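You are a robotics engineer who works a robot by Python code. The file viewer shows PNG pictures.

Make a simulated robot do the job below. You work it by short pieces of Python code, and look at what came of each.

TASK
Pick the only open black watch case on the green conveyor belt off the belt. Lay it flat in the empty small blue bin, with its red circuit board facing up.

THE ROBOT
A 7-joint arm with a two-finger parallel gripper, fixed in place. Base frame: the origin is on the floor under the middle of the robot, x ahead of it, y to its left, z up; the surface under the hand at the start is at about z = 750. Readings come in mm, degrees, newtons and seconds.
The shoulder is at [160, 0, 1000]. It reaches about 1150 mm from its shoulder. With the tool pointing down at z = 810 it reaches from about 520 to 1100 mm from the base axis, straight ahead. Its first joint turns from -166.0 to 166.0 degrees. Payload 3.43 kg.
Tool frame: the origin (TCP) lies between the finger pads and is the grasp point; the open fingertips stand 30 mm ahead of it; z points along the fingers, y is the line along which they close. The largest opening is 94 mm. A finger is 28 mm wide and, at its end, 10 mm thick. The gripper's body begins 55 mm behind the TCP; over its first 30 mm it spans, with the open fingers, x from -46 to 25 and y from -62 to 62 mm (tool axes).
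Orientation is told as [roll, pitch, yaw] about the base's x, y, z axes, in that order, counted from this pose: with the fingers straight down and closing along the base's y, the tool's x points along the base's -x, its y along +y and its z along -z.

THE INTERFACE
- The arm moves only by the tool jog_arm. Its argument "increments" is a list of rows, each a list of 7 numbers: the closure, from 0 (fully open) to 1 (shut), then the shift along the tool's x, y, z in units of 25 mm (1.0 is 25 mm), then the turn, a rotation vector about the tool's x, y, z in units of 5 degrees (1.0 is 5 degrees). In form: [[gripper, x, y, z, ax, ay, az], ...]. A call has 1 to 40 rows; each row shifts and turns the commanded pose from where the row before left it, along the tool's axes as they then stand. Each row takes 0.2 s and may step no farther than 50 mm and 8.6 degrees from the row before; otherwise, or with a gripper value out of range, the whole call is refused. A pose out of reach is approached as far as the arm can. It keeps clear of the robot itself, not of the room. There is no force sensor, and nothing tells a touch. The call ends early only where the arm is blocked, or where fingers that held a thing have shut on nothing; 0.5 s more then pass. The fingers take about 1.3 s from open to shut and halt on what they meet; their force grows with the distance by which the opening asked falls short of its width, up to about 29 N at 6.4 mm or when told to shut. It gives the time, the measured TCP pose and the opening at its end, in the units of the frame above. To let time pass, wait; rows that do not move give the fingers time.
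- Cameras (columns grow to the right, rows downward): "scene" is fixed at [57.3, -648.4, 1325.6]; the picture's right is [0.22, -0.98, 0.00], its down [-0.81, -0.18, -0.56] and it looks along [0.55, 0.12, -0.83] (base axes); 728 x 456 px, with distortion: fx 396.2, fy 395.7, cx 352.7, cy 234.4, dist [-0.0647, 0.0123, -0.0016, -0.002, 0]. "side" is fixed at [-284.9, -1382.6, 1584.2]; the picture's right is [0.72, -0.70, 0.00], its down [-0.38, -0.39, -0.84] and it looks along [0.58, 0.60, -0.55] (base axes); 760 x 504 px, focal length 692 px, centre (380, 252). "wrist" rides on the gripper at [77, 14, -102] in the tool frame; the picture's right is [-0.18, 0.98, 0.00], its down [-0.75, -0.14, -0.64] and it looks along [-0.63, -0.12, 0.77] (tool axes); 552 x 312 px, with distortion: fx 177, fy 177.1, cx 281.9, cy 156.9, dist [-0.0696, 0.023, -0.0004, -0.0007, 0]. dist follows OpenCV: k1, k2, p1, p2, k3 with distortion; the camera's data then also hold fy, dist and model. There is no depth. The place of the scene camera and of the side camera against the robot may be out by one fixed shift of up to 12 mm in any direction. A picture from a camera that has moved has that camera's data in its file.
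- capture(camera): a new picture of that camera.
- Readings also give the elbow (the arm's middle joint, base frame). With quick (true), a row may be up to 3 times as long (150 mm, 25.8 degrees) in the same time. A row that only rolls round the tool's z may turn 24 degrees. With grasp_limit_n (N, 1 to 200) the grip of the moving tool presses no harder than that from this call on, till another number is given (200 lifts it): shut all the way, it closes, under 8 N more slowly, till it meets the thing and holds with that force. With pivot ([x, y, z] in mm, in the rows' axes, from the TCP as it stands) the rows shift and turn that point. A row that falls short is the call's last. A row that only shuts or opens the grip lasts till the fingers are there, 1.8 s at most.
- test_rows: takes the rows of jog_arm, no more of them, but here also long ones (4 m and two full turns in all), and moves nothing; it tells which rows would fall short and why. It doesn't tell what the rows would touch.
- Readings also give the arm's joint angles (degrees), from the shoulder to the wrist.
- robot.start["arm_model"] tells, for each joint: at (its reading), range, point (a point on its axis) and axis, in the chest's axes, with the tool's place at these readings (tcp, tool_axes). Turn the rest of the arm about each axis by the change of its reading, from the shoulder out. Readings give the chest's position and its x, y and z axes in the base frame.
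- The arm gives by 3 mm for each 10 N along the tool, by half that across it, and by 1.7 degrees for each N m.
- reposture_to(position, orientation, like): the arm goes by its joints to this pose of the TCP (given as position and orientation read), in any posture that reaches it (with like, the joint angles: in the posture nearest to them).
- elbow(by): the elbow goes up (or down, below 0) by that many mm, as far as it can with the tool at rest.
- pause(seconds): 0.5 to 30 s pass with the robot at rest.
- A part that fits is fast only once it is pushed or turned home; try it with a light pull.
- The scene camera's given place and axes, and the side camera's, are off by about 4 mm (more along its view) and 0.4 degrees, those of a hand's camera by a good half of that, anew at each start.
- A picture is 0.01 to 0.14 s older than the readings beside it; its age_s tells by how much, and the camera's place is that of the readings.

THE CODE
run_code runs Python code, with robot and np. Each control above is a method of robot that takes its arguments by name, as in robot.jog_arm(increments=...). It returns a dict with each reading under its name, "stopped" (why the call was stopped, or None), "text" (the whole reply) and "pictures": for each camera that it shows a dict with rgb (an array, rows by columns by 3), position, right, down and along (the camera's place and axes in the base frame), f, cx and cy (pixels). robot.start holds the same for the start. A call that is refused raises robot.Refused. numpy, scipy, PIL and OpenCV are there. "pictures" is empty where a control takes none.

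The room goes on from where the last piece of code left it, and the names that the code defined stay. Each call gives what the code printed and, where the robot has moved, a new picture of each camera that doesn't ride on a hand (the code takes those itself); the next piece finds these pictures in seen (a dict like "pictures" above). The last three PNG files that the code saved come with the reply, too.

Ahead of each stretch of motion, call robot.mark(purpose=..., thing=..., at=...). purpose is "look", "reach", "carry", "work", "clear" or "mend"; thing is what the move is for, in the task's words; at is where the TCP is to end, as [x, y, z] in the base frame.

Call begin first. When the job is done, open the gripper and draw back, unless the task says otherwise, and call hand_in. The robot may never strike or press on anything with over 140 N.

Request:
begin()

```text
The code runs in /workdir/runs/start0.
time: 0.0
position: [176.1, -452.0, 1004.5]
orientation: [0.0, 0.0, 0.0]
finger_gap: 94.0
joint angles: [86.8, 7.3, -1.3, 127.0, 0.2, 45.7, -88.2]
elbow: [165.4, -105.1, 1488.0]
chest position: [160.0, -0.2, 998.9]
chest axes: [[1.0, -0.0002, -0.0003], [0.0002, 1.0, 0.0], [0.0003, 0.0, 1.0]]
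at 0 s; pictures: scene, side
```

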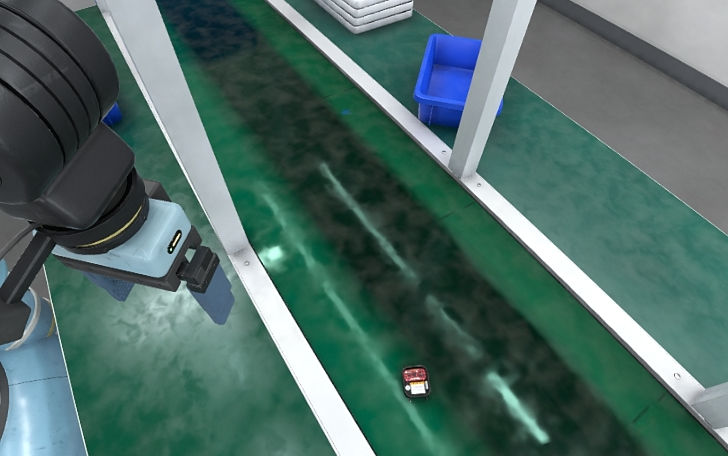

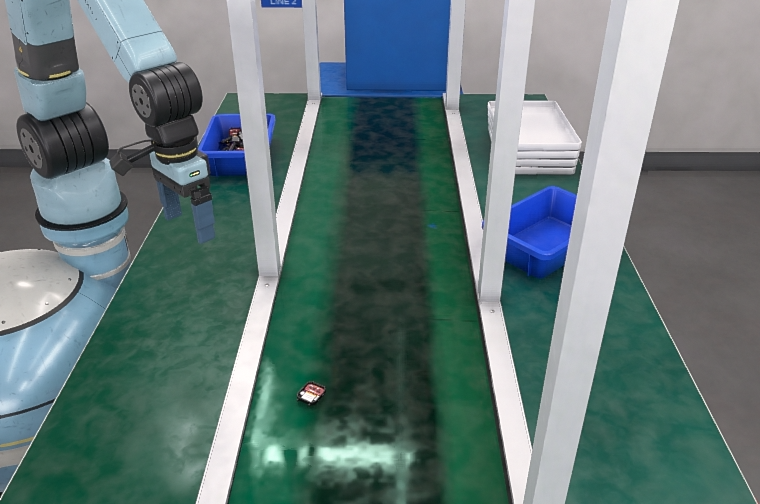

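```python
import numpy as np, cv2
from PIL import Image
s=robot.start
for k,v in s.items():
    if k!='pictures': print(k, v)
for c,p in s['pictures'].items():
    print(c,{k:v for k,v in p.items() if k!='rgb'})
    Image.fromarray(p['rgb']).resize((p['rgb'].shape[1]*2,p['rgb'].shape[0]*2),Image.LANCZOS).save(c+'0.png')
```

```text
stopped None
text time: 0.0
position: [176.1, -452.0, 1004.5]
orientation: [0.0, 0.0, 0.0]
finger_gap: 94.0
joint angles: [86.8, 7.3, -1.3, 127.0, 0.2, 45.7, -88.2]
elbow: [165.4, -105.1, 1488.0]
chest position: [160.0, -0.2, 998.9]
chest axes: [[1.0, -0.0002, -0.0003], [0.0002, 1.0, 0.0], [0.0003, 0.0, 1.0]]
time 0.0
position [176.1, -452.0, 1004.5]
orientation [0.0, 0.0, 0.0]
finger_gap 94.0
joint angles [86.8, 7.3, -1.3, 127.0, 0.2, 45.7, -88.2]
elbow [165.4, -105.1, 1488.0]
chest position [160.0, -0.2, 998.9]
chest axes [[1.0, -0.0002, -0.0003], [0.0002, 1.0, 0.0], [0.0003, 0.0, 1.0]]
arm_model {'at': [86.79, 7.32, -1.28, 126.99, 0.23, 45.7, -88.2], 'range': [[-164.0, 164.0], [-84.0, 118.0], [-147.0, 147.0], [2.0, 147.0], [-164.0, 164.0], [-115.0, 115.0], [-172.0, 172.0]], 'point': [[-0.2, 0.0, -158.5], [-0.3, 0.0, 1.5], [0.7, -19.0, 149.8], [4.5, -105.8, 490.2], [8.8, -236.8, 422.1], [15.6, -451.8, 212.3], [15.6, -451.8, 142.3]], 'axis': [[0.0003, 0.0, -1.0], [0.9984, 0.056, 0.0003], [0.0068, -0.1271, 0.9919], [0.9994, 0.0339, -0.0026], [0.0224, -0.7154, -0.6984], [0.9995, 0.0311, 0.0003], [0.0003, 0.0, -1.0]], 'slides': [False, False, False, False, False, False, False], 'tcp': [15.6, -451.7, 7.3], 'tool_axes': [[-1.0, 0.0004, -0.0003], [0.0004, 1.0, 0.0], [0.0003, 0.0, -1.0]]}
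scene {'position': array([  57.3, -648.4, 1325.6]), 'right': array([ 0.2174, -0.9761,  0.    ]), 'down': array([-0.807 , -0.1798, -0.5625]), 'along': array([ 0.549 ,  0.1223, -0.8268]), 'f': 396.2, 'cx': 352.7, 'cy': 234.4, 'fy': 395.7, 'dist': array([-0.0647,  0.0123, -0.0016, -0.002 ,  0.    ]), 'model': 'radial', 'age_s': 0.111}
wrist {'position': array([  99.8, -437.6, 1105.3]), 'right': array([0.1848, 0.9828, 0.0015]), 'down': array([ 0.7533, -0.1427,  0.642 ]), 'along': array([ 0.6311, -0.1175, -0.7667]), 'f': 177.0, 'cx': 281.9, 'cy': 156.9, 'fy': 177.1, 'dist': array([-0.0696,  0.023 , -0.0004, -0.0007,  0.    ]), 'model': 'radial', 'age_s': 0.108}
side {'position': array([ -284.9, -1382.6,  1584.2]), 'right': array([ 0.7164, -0.6976,  0.    ]), 'down': array([-0.3806, -0.3908, -0.8381]), 'along': array([ 0.5847,  0.6005, -0.5455]), 'f': 692.4, 'cx': 380.0, 'cy': 252.0, 'age_s': 0.09}
at 0 s; pictures: scene0.png, wrist0.png, side0.png
```

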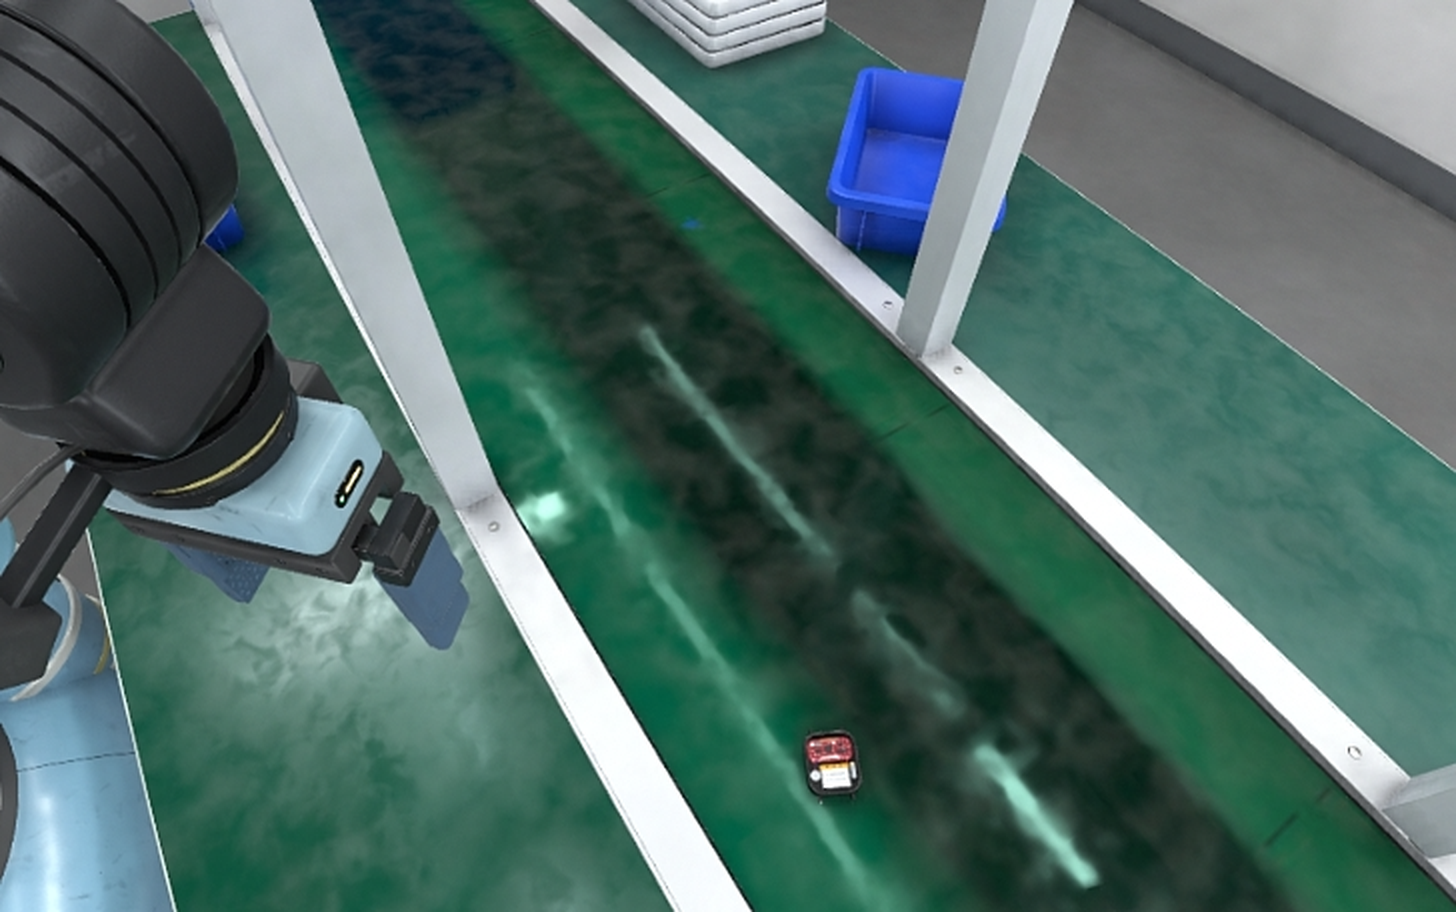

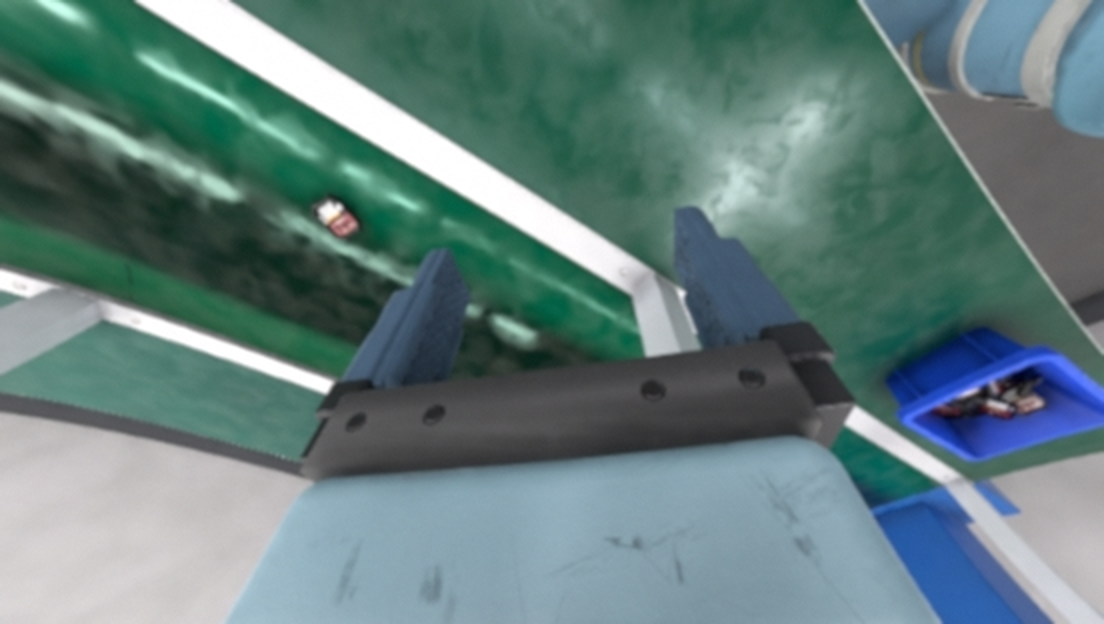

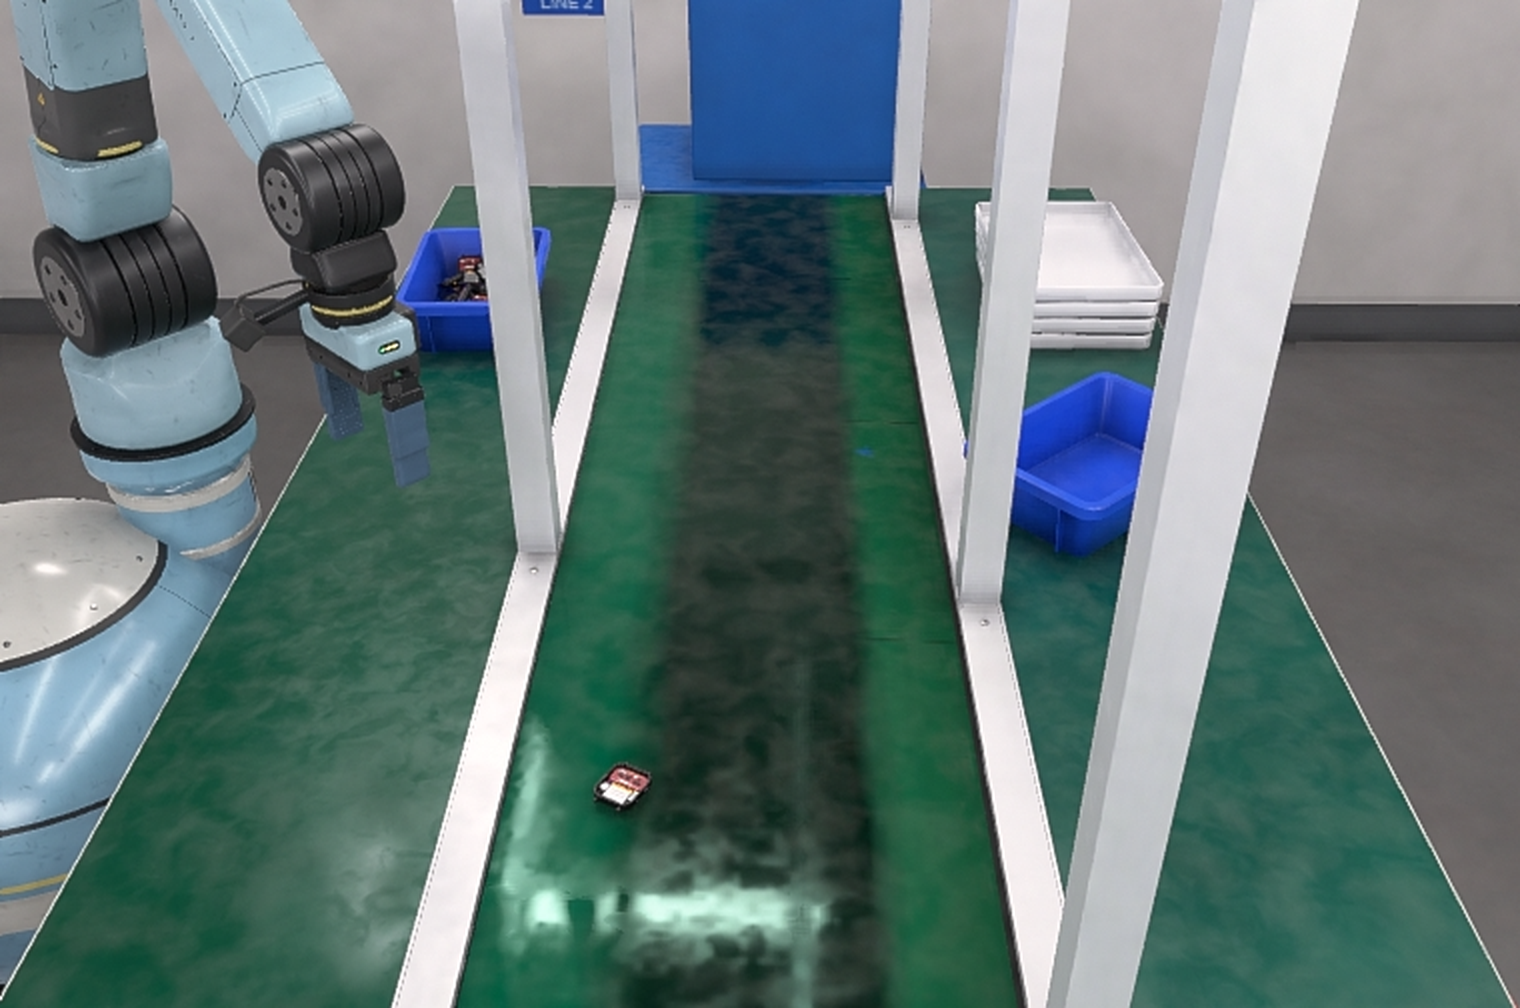

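```python
def K(p): return np.array([[p['f'],0,p['cx']],[0,p.get('fy',p['f']),p['cy']],[0,0,1.]])
def D(p): return np.array(p.get('dist',np.zeros(5)),float)
def ray(p,u,v):
    x=cv2.undistortPointsIter(np.array([[[u,v]]],float),K(p),D(p),None,None,(3,100,1e-9))[0,0]
    d=x[0]*np.array(p['right'])+x[1]*np.array(p['down'])+np.array(p['along'])
    return np.array(p['position'],float),d/np.linalg.norm(d)
def onz(p,u,v,z):
    o,d=ray(p,u,v); return o+d*(z-o[2])/d[2]
def proj(p,X):
    X=np.atleast_2d(np.array(X,float))-p['position']
    R=np.array([p['right'],p['down'],p['along']])
    return cv2.projectPoints(X@R.T,np.zeros(3),np.zeros(3),K(p),D(p))[0][:,0]
def tri(*obs):
    A=np.zeros((3,3));b=np.zeros(3);rs=[]
    for p,u,v in obs:
        o,d=ray(p,u,v);M=np.eye(3)-np.outer(d,d);A+=M;b+=M@o;rs.append((o,M))
    X=np.linalg.solve(A,b)
    return X.round(1),[round(np.linalg.norm(M@(X-o)),1) for o,M in rs]
def crop(p,box,k,name):
    im=Image.fromarray(p['rgb']).crop(box); im=im.resize((im.width*k,im.height*k),Image.BICUBIC); im.save(name)
P0=s['pictures']
r=robot.capture(camera='scene'); print(r['text']); sc=r['pictures']['scene']
r=robot.capture(camera='side'); print(r['time']); sd=r['pictures']['side']
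print(tri((P0['scene'],416,382),(P0['side'],311,393),(P0['wrist'],168,108)))
crop(sc,(386,352,446,412),14,'a.png')
crop(sd,(281,363,341,423),14,'b.png')
crop(P0['scene'],(386,352,446,412),14,'c.png')
```

```text
taken
Traceback (most recent call last):
  File "code2", line 24, in <module>
    r=robot.capture(camera='side'); print(r['time']); sd=r['pictures']['side']
                                          ~^^^^^^^^
KeyError: 'time'
at 0 s; pictures: none, as the robot has not moved
```

```python
print(r.keys()); sd=r['pictures']['side']
print(tri((P0['scene'],416,382),(P0['side'],311,393),(P0['wrist'],168,108)))
crop(sc,(386,352,446,412),14,'a.png')
crop(sd,(281,363,341,423),14,'b.png')
crop(P0['scene'],(386,352,446,412),14,'c.png')
```

```text
dict_keys(['stopped', 'text', 'taken', 'pictures'])
(array([ 210.6, -704.5,  760.3]), [np.float64(1.5), np.float64(5.1), np.float64(3.9)])
at 0 s; pictures: a.png, b.png, c.png
```

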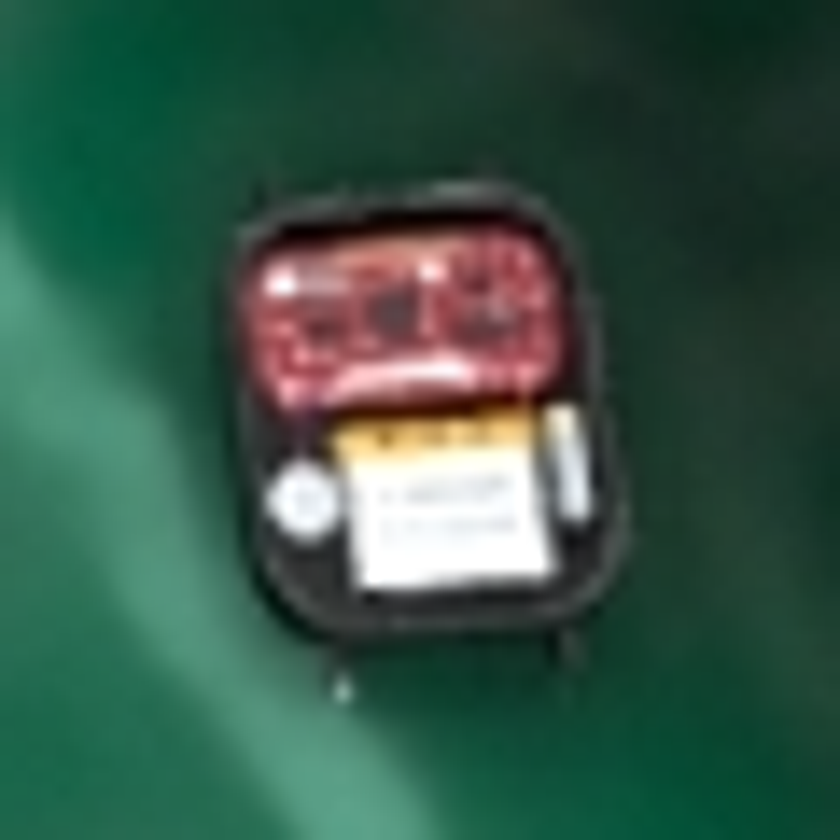

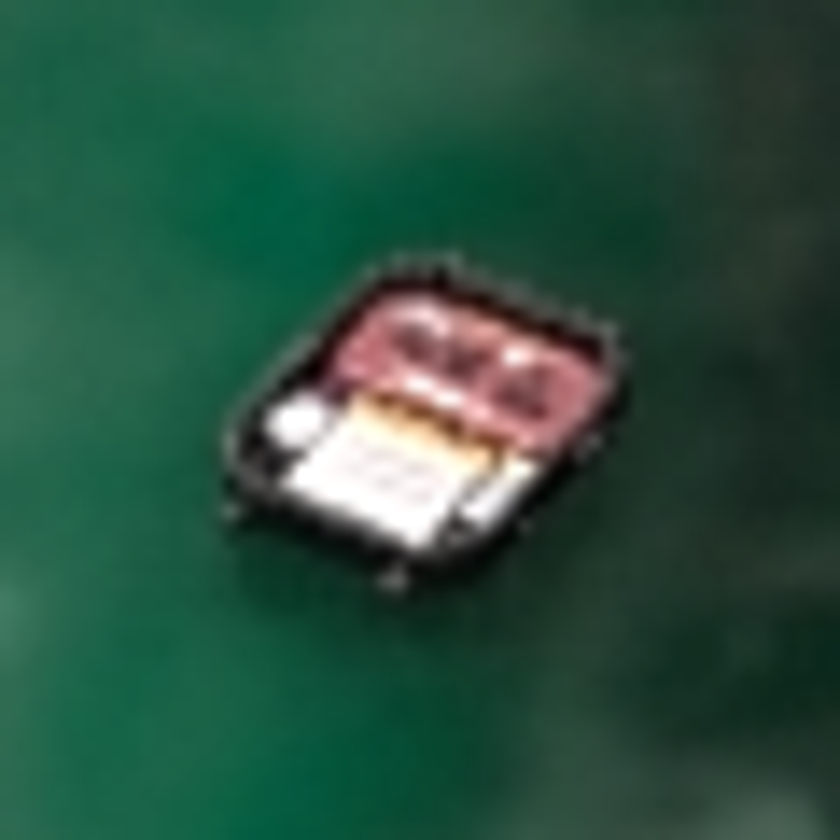

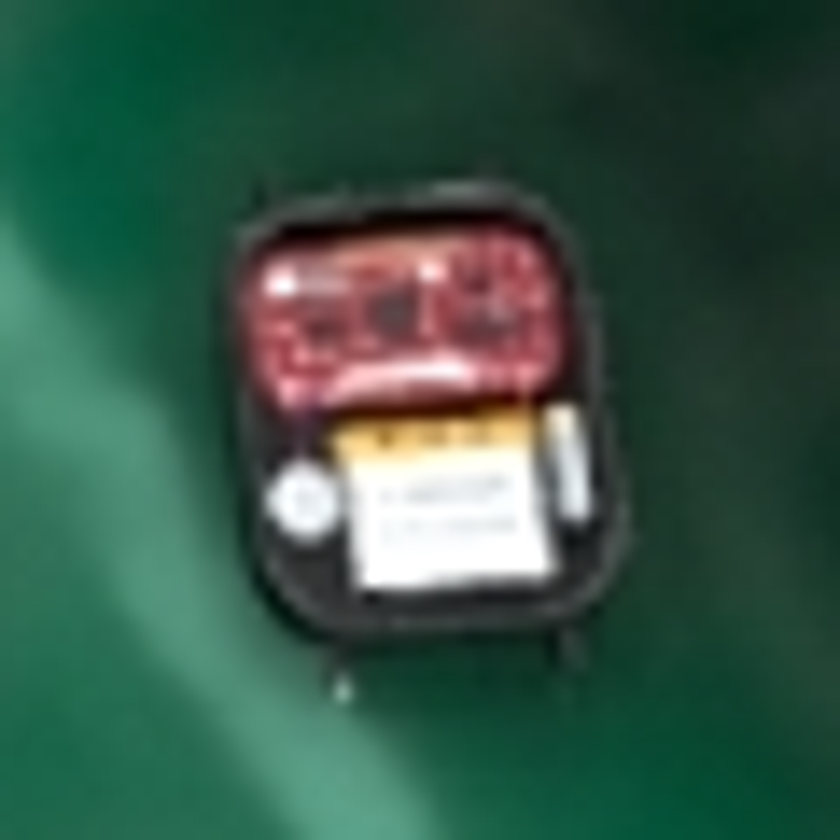

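```python
def gcrop(p,box,k,name,step=10,pts=None,gain=1.0):
    a=p['rgb']
    if gain!=1.0: a=(255*(a/255.)**(1/gain)).astype(np.uint8)
    im=np.array(Image.fromarray(a).crop(box).resize(((box[2]-box[0])*k,(box[3]-box[1])*k),Image.BICUBIC))
    for u in range((box[0]//step+1)*step,box[2],step):
        x=int((u-box[0]+.5)*k); cv2.line(im,(x,0),(x,8),(255,255,0),1); cv2.putText(im,str(u),(x-12,20),0,0.38,(255,255,0),1)
    for v in range((box[1]//step+1)*step,box[3],step):
        y=int((v-box[1]+.5)*k); cv2.line(im,(0,y),(8,y),(255,255,0),1); cv2.putText(im,str(v),(10,y+4),0,0.38,(255,255,0),1)
    if pts is not None:
        for u,v in pts:
            cv2.circle(im,(int((u-box[0]+.5)*k),int((v-box[1]+.5)*k)),3,(255,0,255),-1)
    Image.fromarray(im).save(name)
gcrop(sc,(400,20,540,200),6,'a.png',gain=1.3)
gcrop(sd,(465,170,605,330),6,'b.png',gain=1.3)
gcrop(sc,(190,200,300,340),7,'c.png')
```

```text
at 0 s; pictures: a.png, b.png, c.png
```

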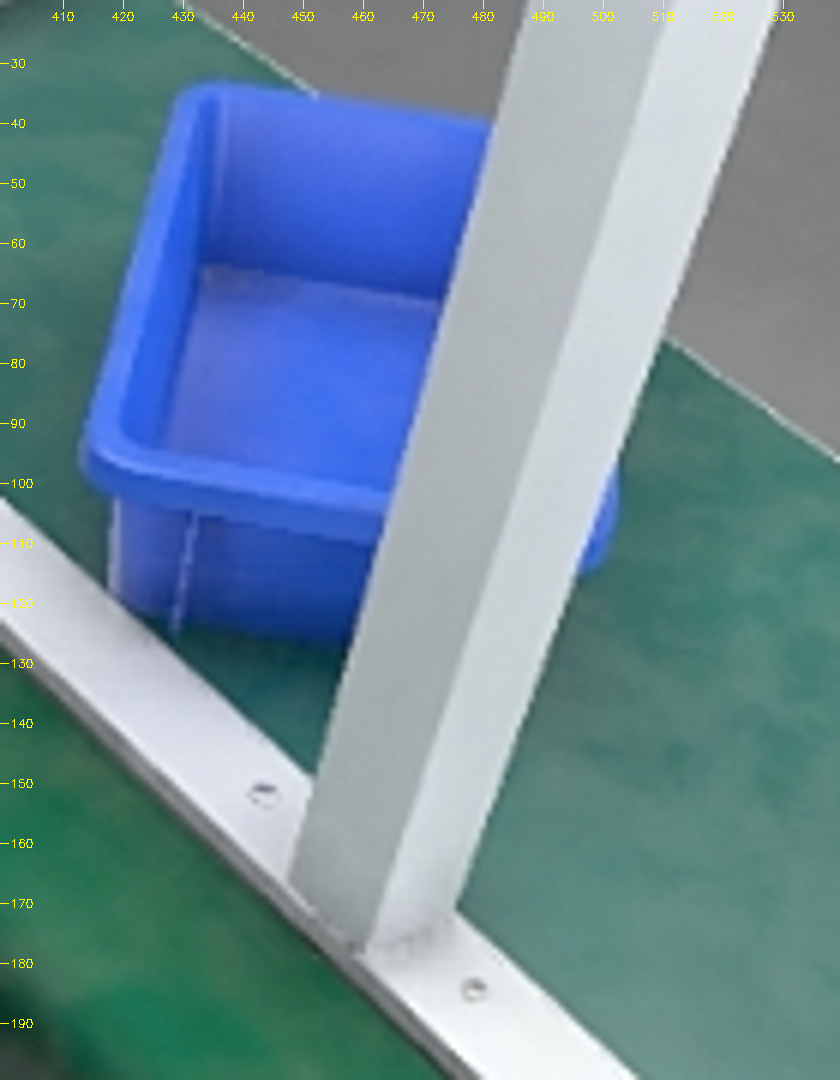

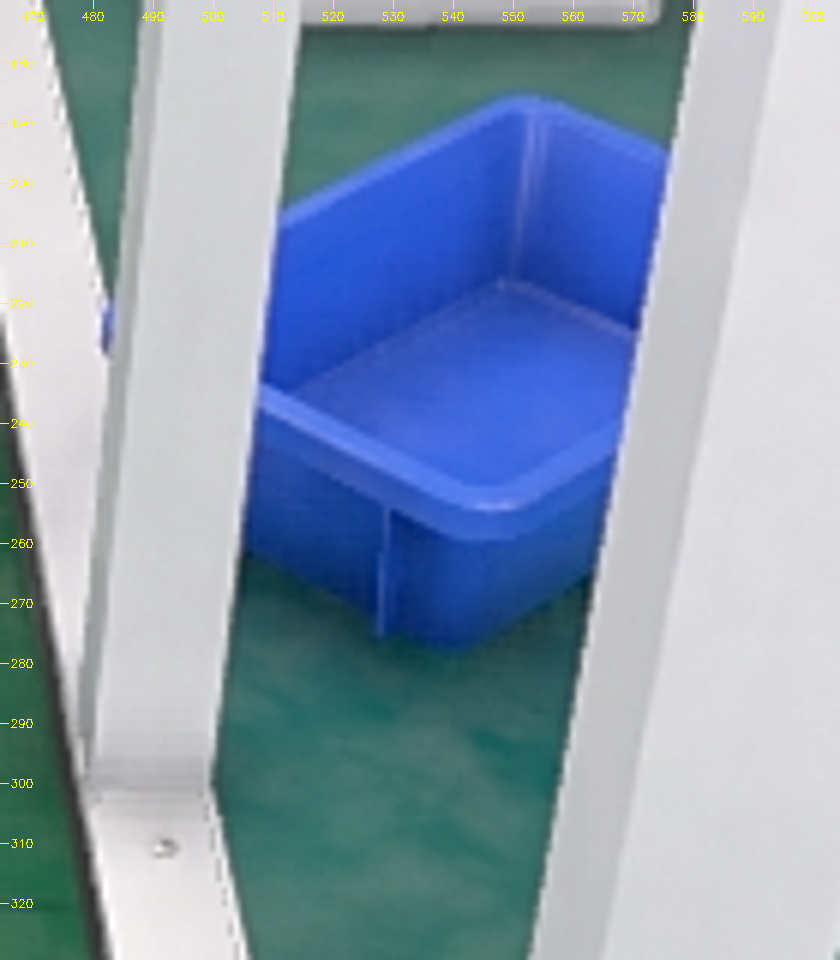

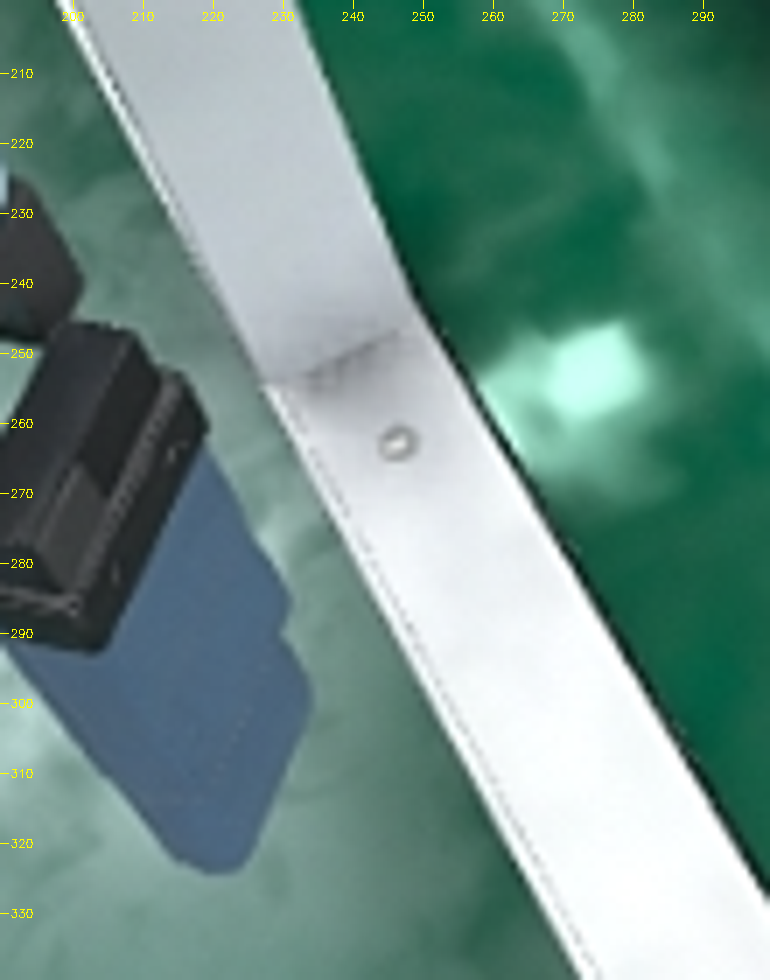

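```python
w0=P0['wrist']
print('screw near',tri((sc,246.3,262.8),(sd,266.5,284.7)),tri((sc,246.3,262.8),(sd,266.5,284.7),(w0,311.5,135.5)))
print('screw far',tri((sc,478.5,184.4),(sd,491.7,310.7)))
print('blue spot',tri((sc,345.5,111.5),(sd,432,225.5)))
print('bin floor corner',tri((sc,433.5,64),(sd,549.5,217)))
print('bin rim far corner',tri((sc,431,34.5),(sd,552,186)))
print('bin rim near-left corner',tri((sc,414.5,95),(sd,482,221)))
print('bin rim near-right corner',tri((sc,500,106),(sd,546,254)))
print('case battery center',tri((sc,386+447/14-.5,352+513/14-.5),(sd,281+385/14-.5,363+483/14-.5)))
print('case motor',tri((sc,386+303/14-.5,352+499/14-.5),(sd,281+300/14-.5,363+420/14-.5)))
def top(p,z,x0=-100,x1=1200,y0=-1200,y1=300,res=1.5):
    xs=np.arange(x1,x0,-res); ys=np.arange(y1,y0,-res)
    Y,X=np.meshgrid(ys,xs)
    Pn=np.stack([X,Y,np.full_like(X,z)],-1).reshape(-1,3)-p['position']
    c=Pn@np.array([p['right'],p['down'],p['along']]).T
    x=c[:,0]/c[:,2];y=c[:,1]/c[:,2];r2=x*x+y*y;d=D(p)
    f=1+d[0]*r2+d[1]*r2*r2
    u=(x*f+2*d[2]*x*y+d[3]*(r2+2*x*x))*p['f']+p['cx']; v=(y*f+d[2]*(r2+2*y*y)+2*d[3]*x*y)*p.get('fy',p['f'])+p['cy']
    u[c[:,2]<=0]=-9
    im=cv2.remap(p['rgb'],u.reshape(X.shape).astype('f'),v.reshape(X.shape).astype('f'),cv2.INTER_CUBIC)
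    st=100 if (x1-x0)>500 else (50 if (x1-x0)>150 else 10)
    for xx in range(int(np.ceil(x0/st))*st,int(x1),st):
        j=int((x1-xx)/res); cv2.putText(im,str(xx),(0,j+4),0,.4,(255,255,0),1)
        for yy in range(int(np.ceil(y0/st))*st,int(y1),st):
            i=int((y1-yy)/res); cv2.drawMarker(im,(i,j),(255,255,0),0,5,1)
    for yy in range(int(np.ceil(y0/st))*st,int(y1),st):
        cv2.putText(im,str(yy),(int((y1-yy)/res)-18,12),0,.4,(255,255,0),1)
    return im
Image.fromarray(top(sc,755)).save('a.png');Image.fromarray(top(sd,755)).save('b.png')
```

```text
screw near (array([ 339.7, -408.7,  765.8]), [np.float64(3.4), np.float64(3.4)]) (array([ 336.3, -410.4,  765.8]), [np.float64(2.2), np.float64(6.0), np.float64(5.9)])
screw far (array([ 604. , -775.2,  758.6]), [np.float64(3.8), np.float64(3.8)])
blue spot (array([ 764.3, -475.4,  753.6]), [np.float64(4.5), np.float64(4.5)])
bin floor corner (array([ 984. , -649.8,  760.5]), [np.float64(3.7), np.float64(3.7)])
bin rim far corner (array([1005.5, -631.4,  825.8]), [np.float64(5.6), np.float64(5.6)])
bin rim near-left corner (array([ 754.8, -622.7,  830.2]), [np.float64(5.9), np.float64(5.9)])
bin rim near-right corner (array([ 746. , -792.4,  834.7]), [np.float64(1.4), np.float64(1.4)])
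case battery center (array([ 203.1, -708.6,  762.6]), [np.float64(2.4), np.float64(2.4)])
case motor (array([ 201.4, -694.6,  763.9]), [np.float64(2.7), np.float64(2.7)])
at 0 s; pictures: a.png, b.png
```

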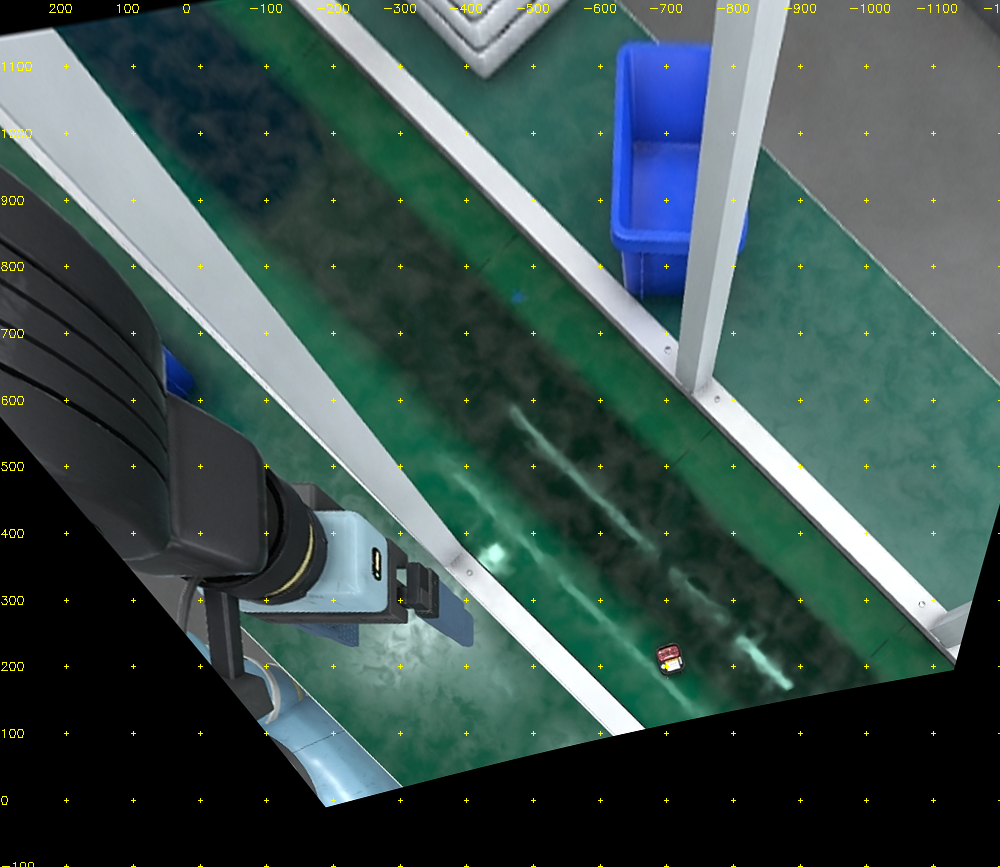

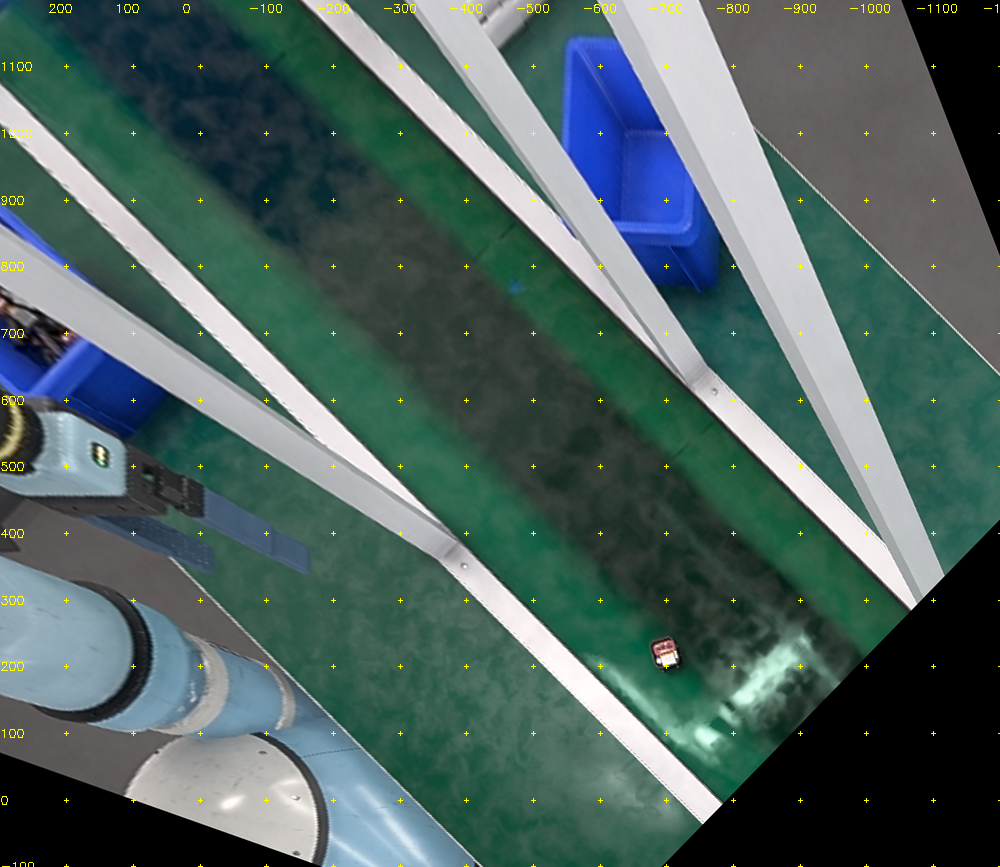

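```python
a=top(sc,762,170,255,-750,-665,0.14); b=top(sd,762,170,255,-750,-665,0.14)
g=lambda a:(255*(a/255.)**(1/1.6)).astype(np.uint8)
Image.fromarray(np.hstack([g(a),g(b)])).save('a.png')
gcrop(sd,(0,0,300,300),4,'b.png',step=20,gain=1.3)
gcrop(sd,(100,120,230,255),8,'c.png',gain=1.5)
for n,uv in dict(nl=(227.5,255),nr=(249,244.5),f1=(447.7,165.7),f2=(460,178.5),f3=(475.5,171)).items(): print(n,onz(sc,*uv,762).round())
for n,uv in dict(nl=(258.5,276.5),nr=(279,276.5),f2=(480,301),f3=(500,301)).items(): print(n,onz(sd,*uv,762).round())
print(robot.test_rows(increments=[[0,0,-1,0,0,0,0]]))
```

```text
nl [ 345. -370.  762.]
nr [ 373. -398.  762.]
f1 [ 631. -712.  762.]
f2 [ 603. -738.  762.]
f3 [ 630. -766.  762.]
nl [ 352. -369.  762.]
nr [ 382. -398.  762.]
f2 [ 614. -741.  762.]
f3 [ 642. -768.  762.]
{'stopped': None, 'text': 'every row is in reach', 'every row is in reach': '', 'pictures': {}}
at 0 s; pictures: scene, side, a.png, b.png, c.png
```

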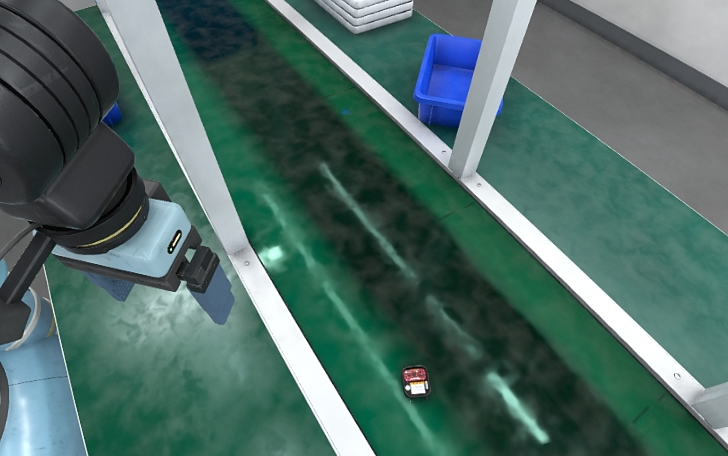

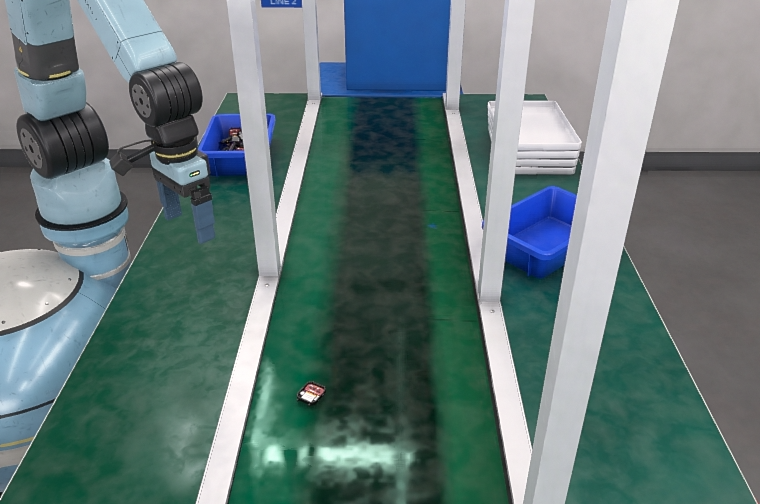

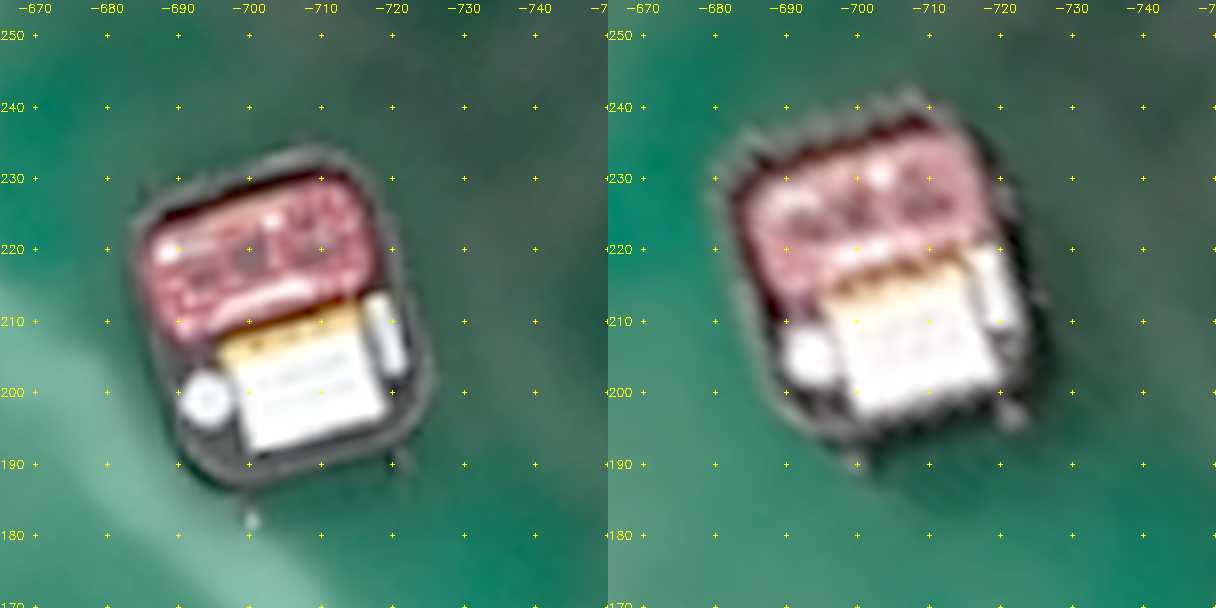

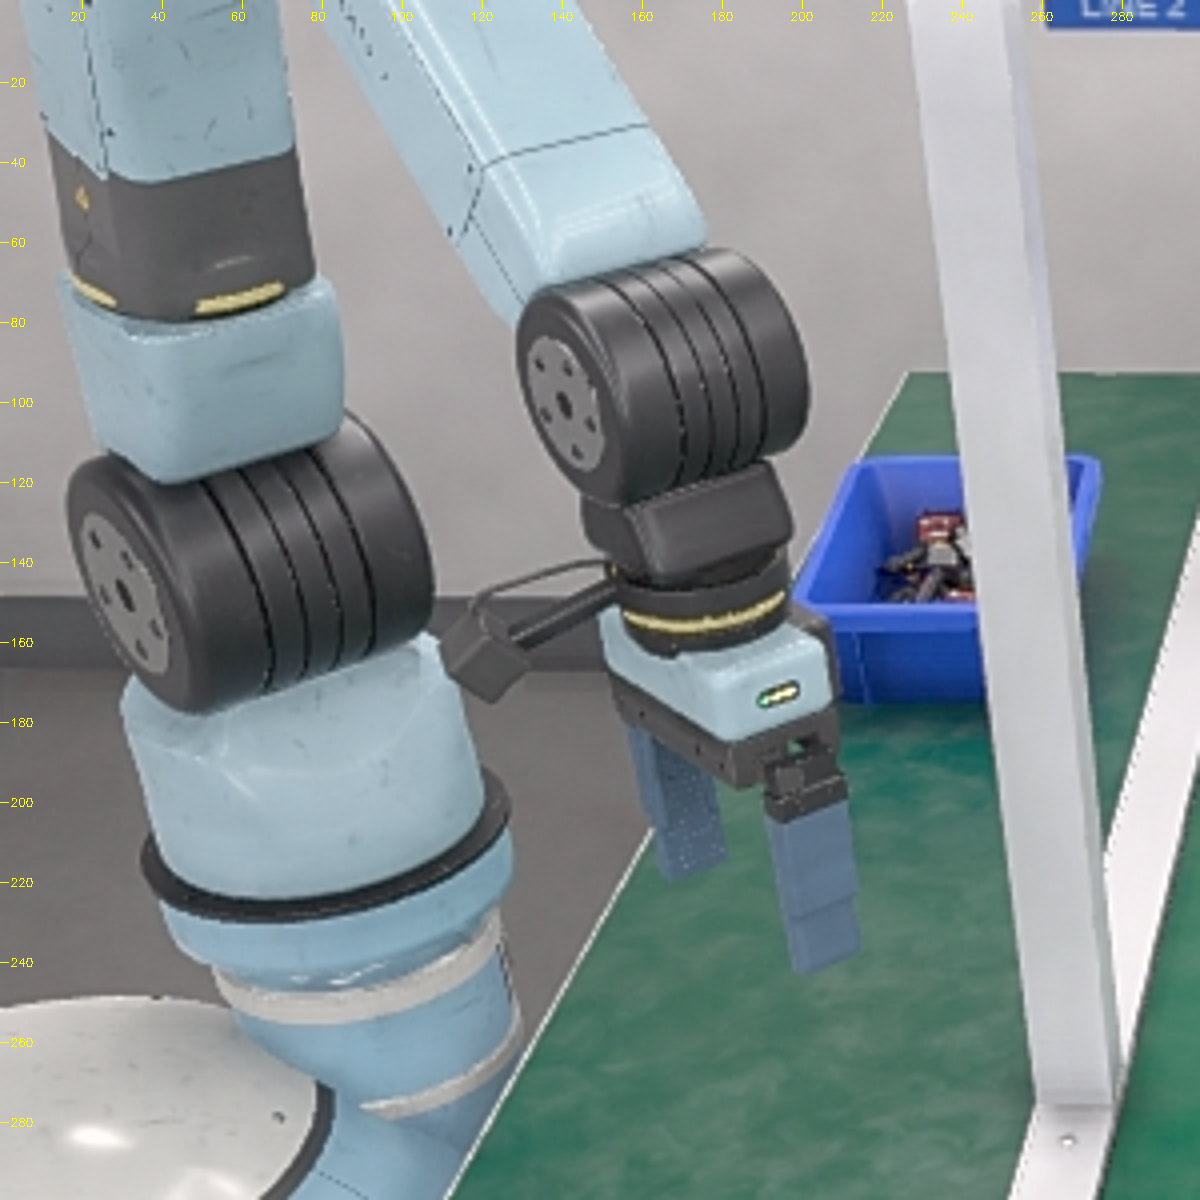

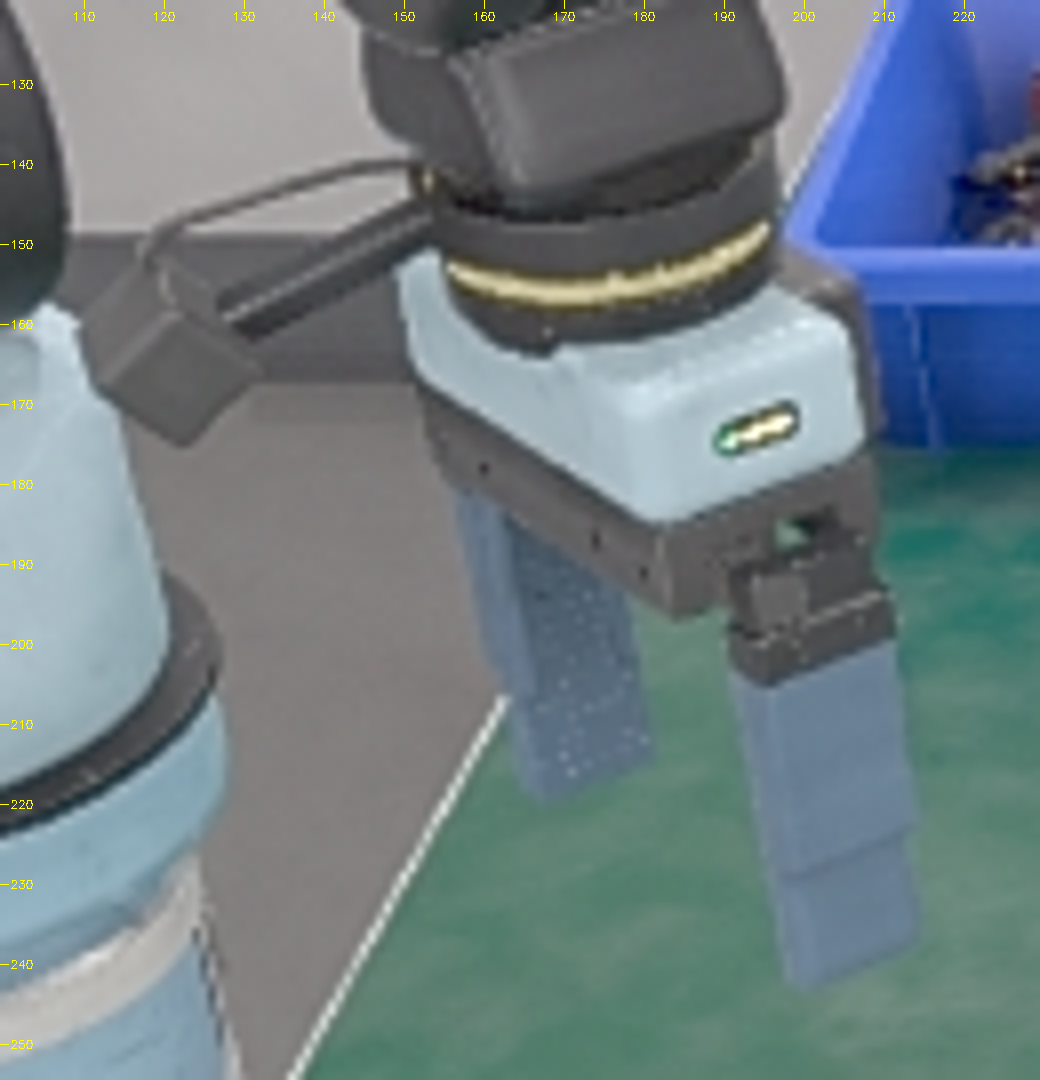

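```python
from scipy.spatial.transform import Rotation as Ro
R0=np.diag([-1.,1,-1])
def Rof(o): return Ro.from_euler('xyz',o,degrees=True).as_matrix()@R0
def rows_from(p,R,poses):
    rows=[];p=np.array(p,float)
    for q,Q,gc in poses:
        q=np.array(q,float)
        d=R.T@(q-p)/25; w=Ro.from_matrix(R.T@Q).as_rotvec(degrees=True)/5
        rows.append([float(gc),*map(float,d),*map(float,w)]);p=q;R=Q
    return rows
def pol(r,az,z): return np.array([160+r*np.cos(np.radians(az)),r*np.sin(np.radians(az)),z])
cur=s
for t in (10,12,15):
  for bx in (835,855):
    poses=[([200,-706,800],Rof([0,-t,16]),0),([200,-690,880],Rof([0,-t,16]),0),(pol(330,-85,1050),Rof([0,-t,-20]),0),(pol(320,-61,1060),Rof([0,-t,-35]),0),(pol(340,-38,1050),Rof([0,-t,-45]),0),(pol(800,-41,930),Rof([0,-t,-50]),0),([bx-10,-698,890],Rof([0,-t,-55]),0),([bx,-706,788],Rof([0,-t,-55]),0)]
    print(t,bx,robot.test_rows(increments=rows_from(cur['position'],Rof(cur['orientation']),poses))['text'])
# fingers' corners against the pictures
def toolpts(cur,pts): return np.array(cur['position'])+np.array(pts,float)@Rof(cur['orientation']).T
def fing(gap): return [[x,sg*(gap/2+t),30] for sg in(-1,1) for t in(0,10) for x in(-14,14)]
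F=toolpts(cur,fing(94))
gcrop(sd,(145,170,230,255),10,'a.png',gain=1.5,pts=proj(sd,F))
gcrop(sc,(80,240,250,340),7,'b.png',gain=1.5,pts=proj(sc,F))
gcrop(w0,(170,80,400,200),5,'c.png',gain=1.5,pts=proj(w0,F))
```

```text
10 835 every row is in reach
10 855 would fall short: row 7, 8 (row 7: the arm is stretched; short by 5.0 mm and 0.0 degrees; no clear posture reaches the last pose from here; it does with the tool turned by [-25.0, -17.0, 0.0] degrees about the base axes)
12 835 every row is in reach
12 855 would fall short: row 8 (row 8: the arm is stretched; short by 34.0 mm and 0.0 degrees; no clear posture reaches the last pose from here; it does with the tool turned by [-5.0, -29.0, 4.0] degrees about the base axes)
15 835 every row is in reach
15 855 every row is in reach
at 0 s; pictures: scene, side, a.png, b.png, c.png
```

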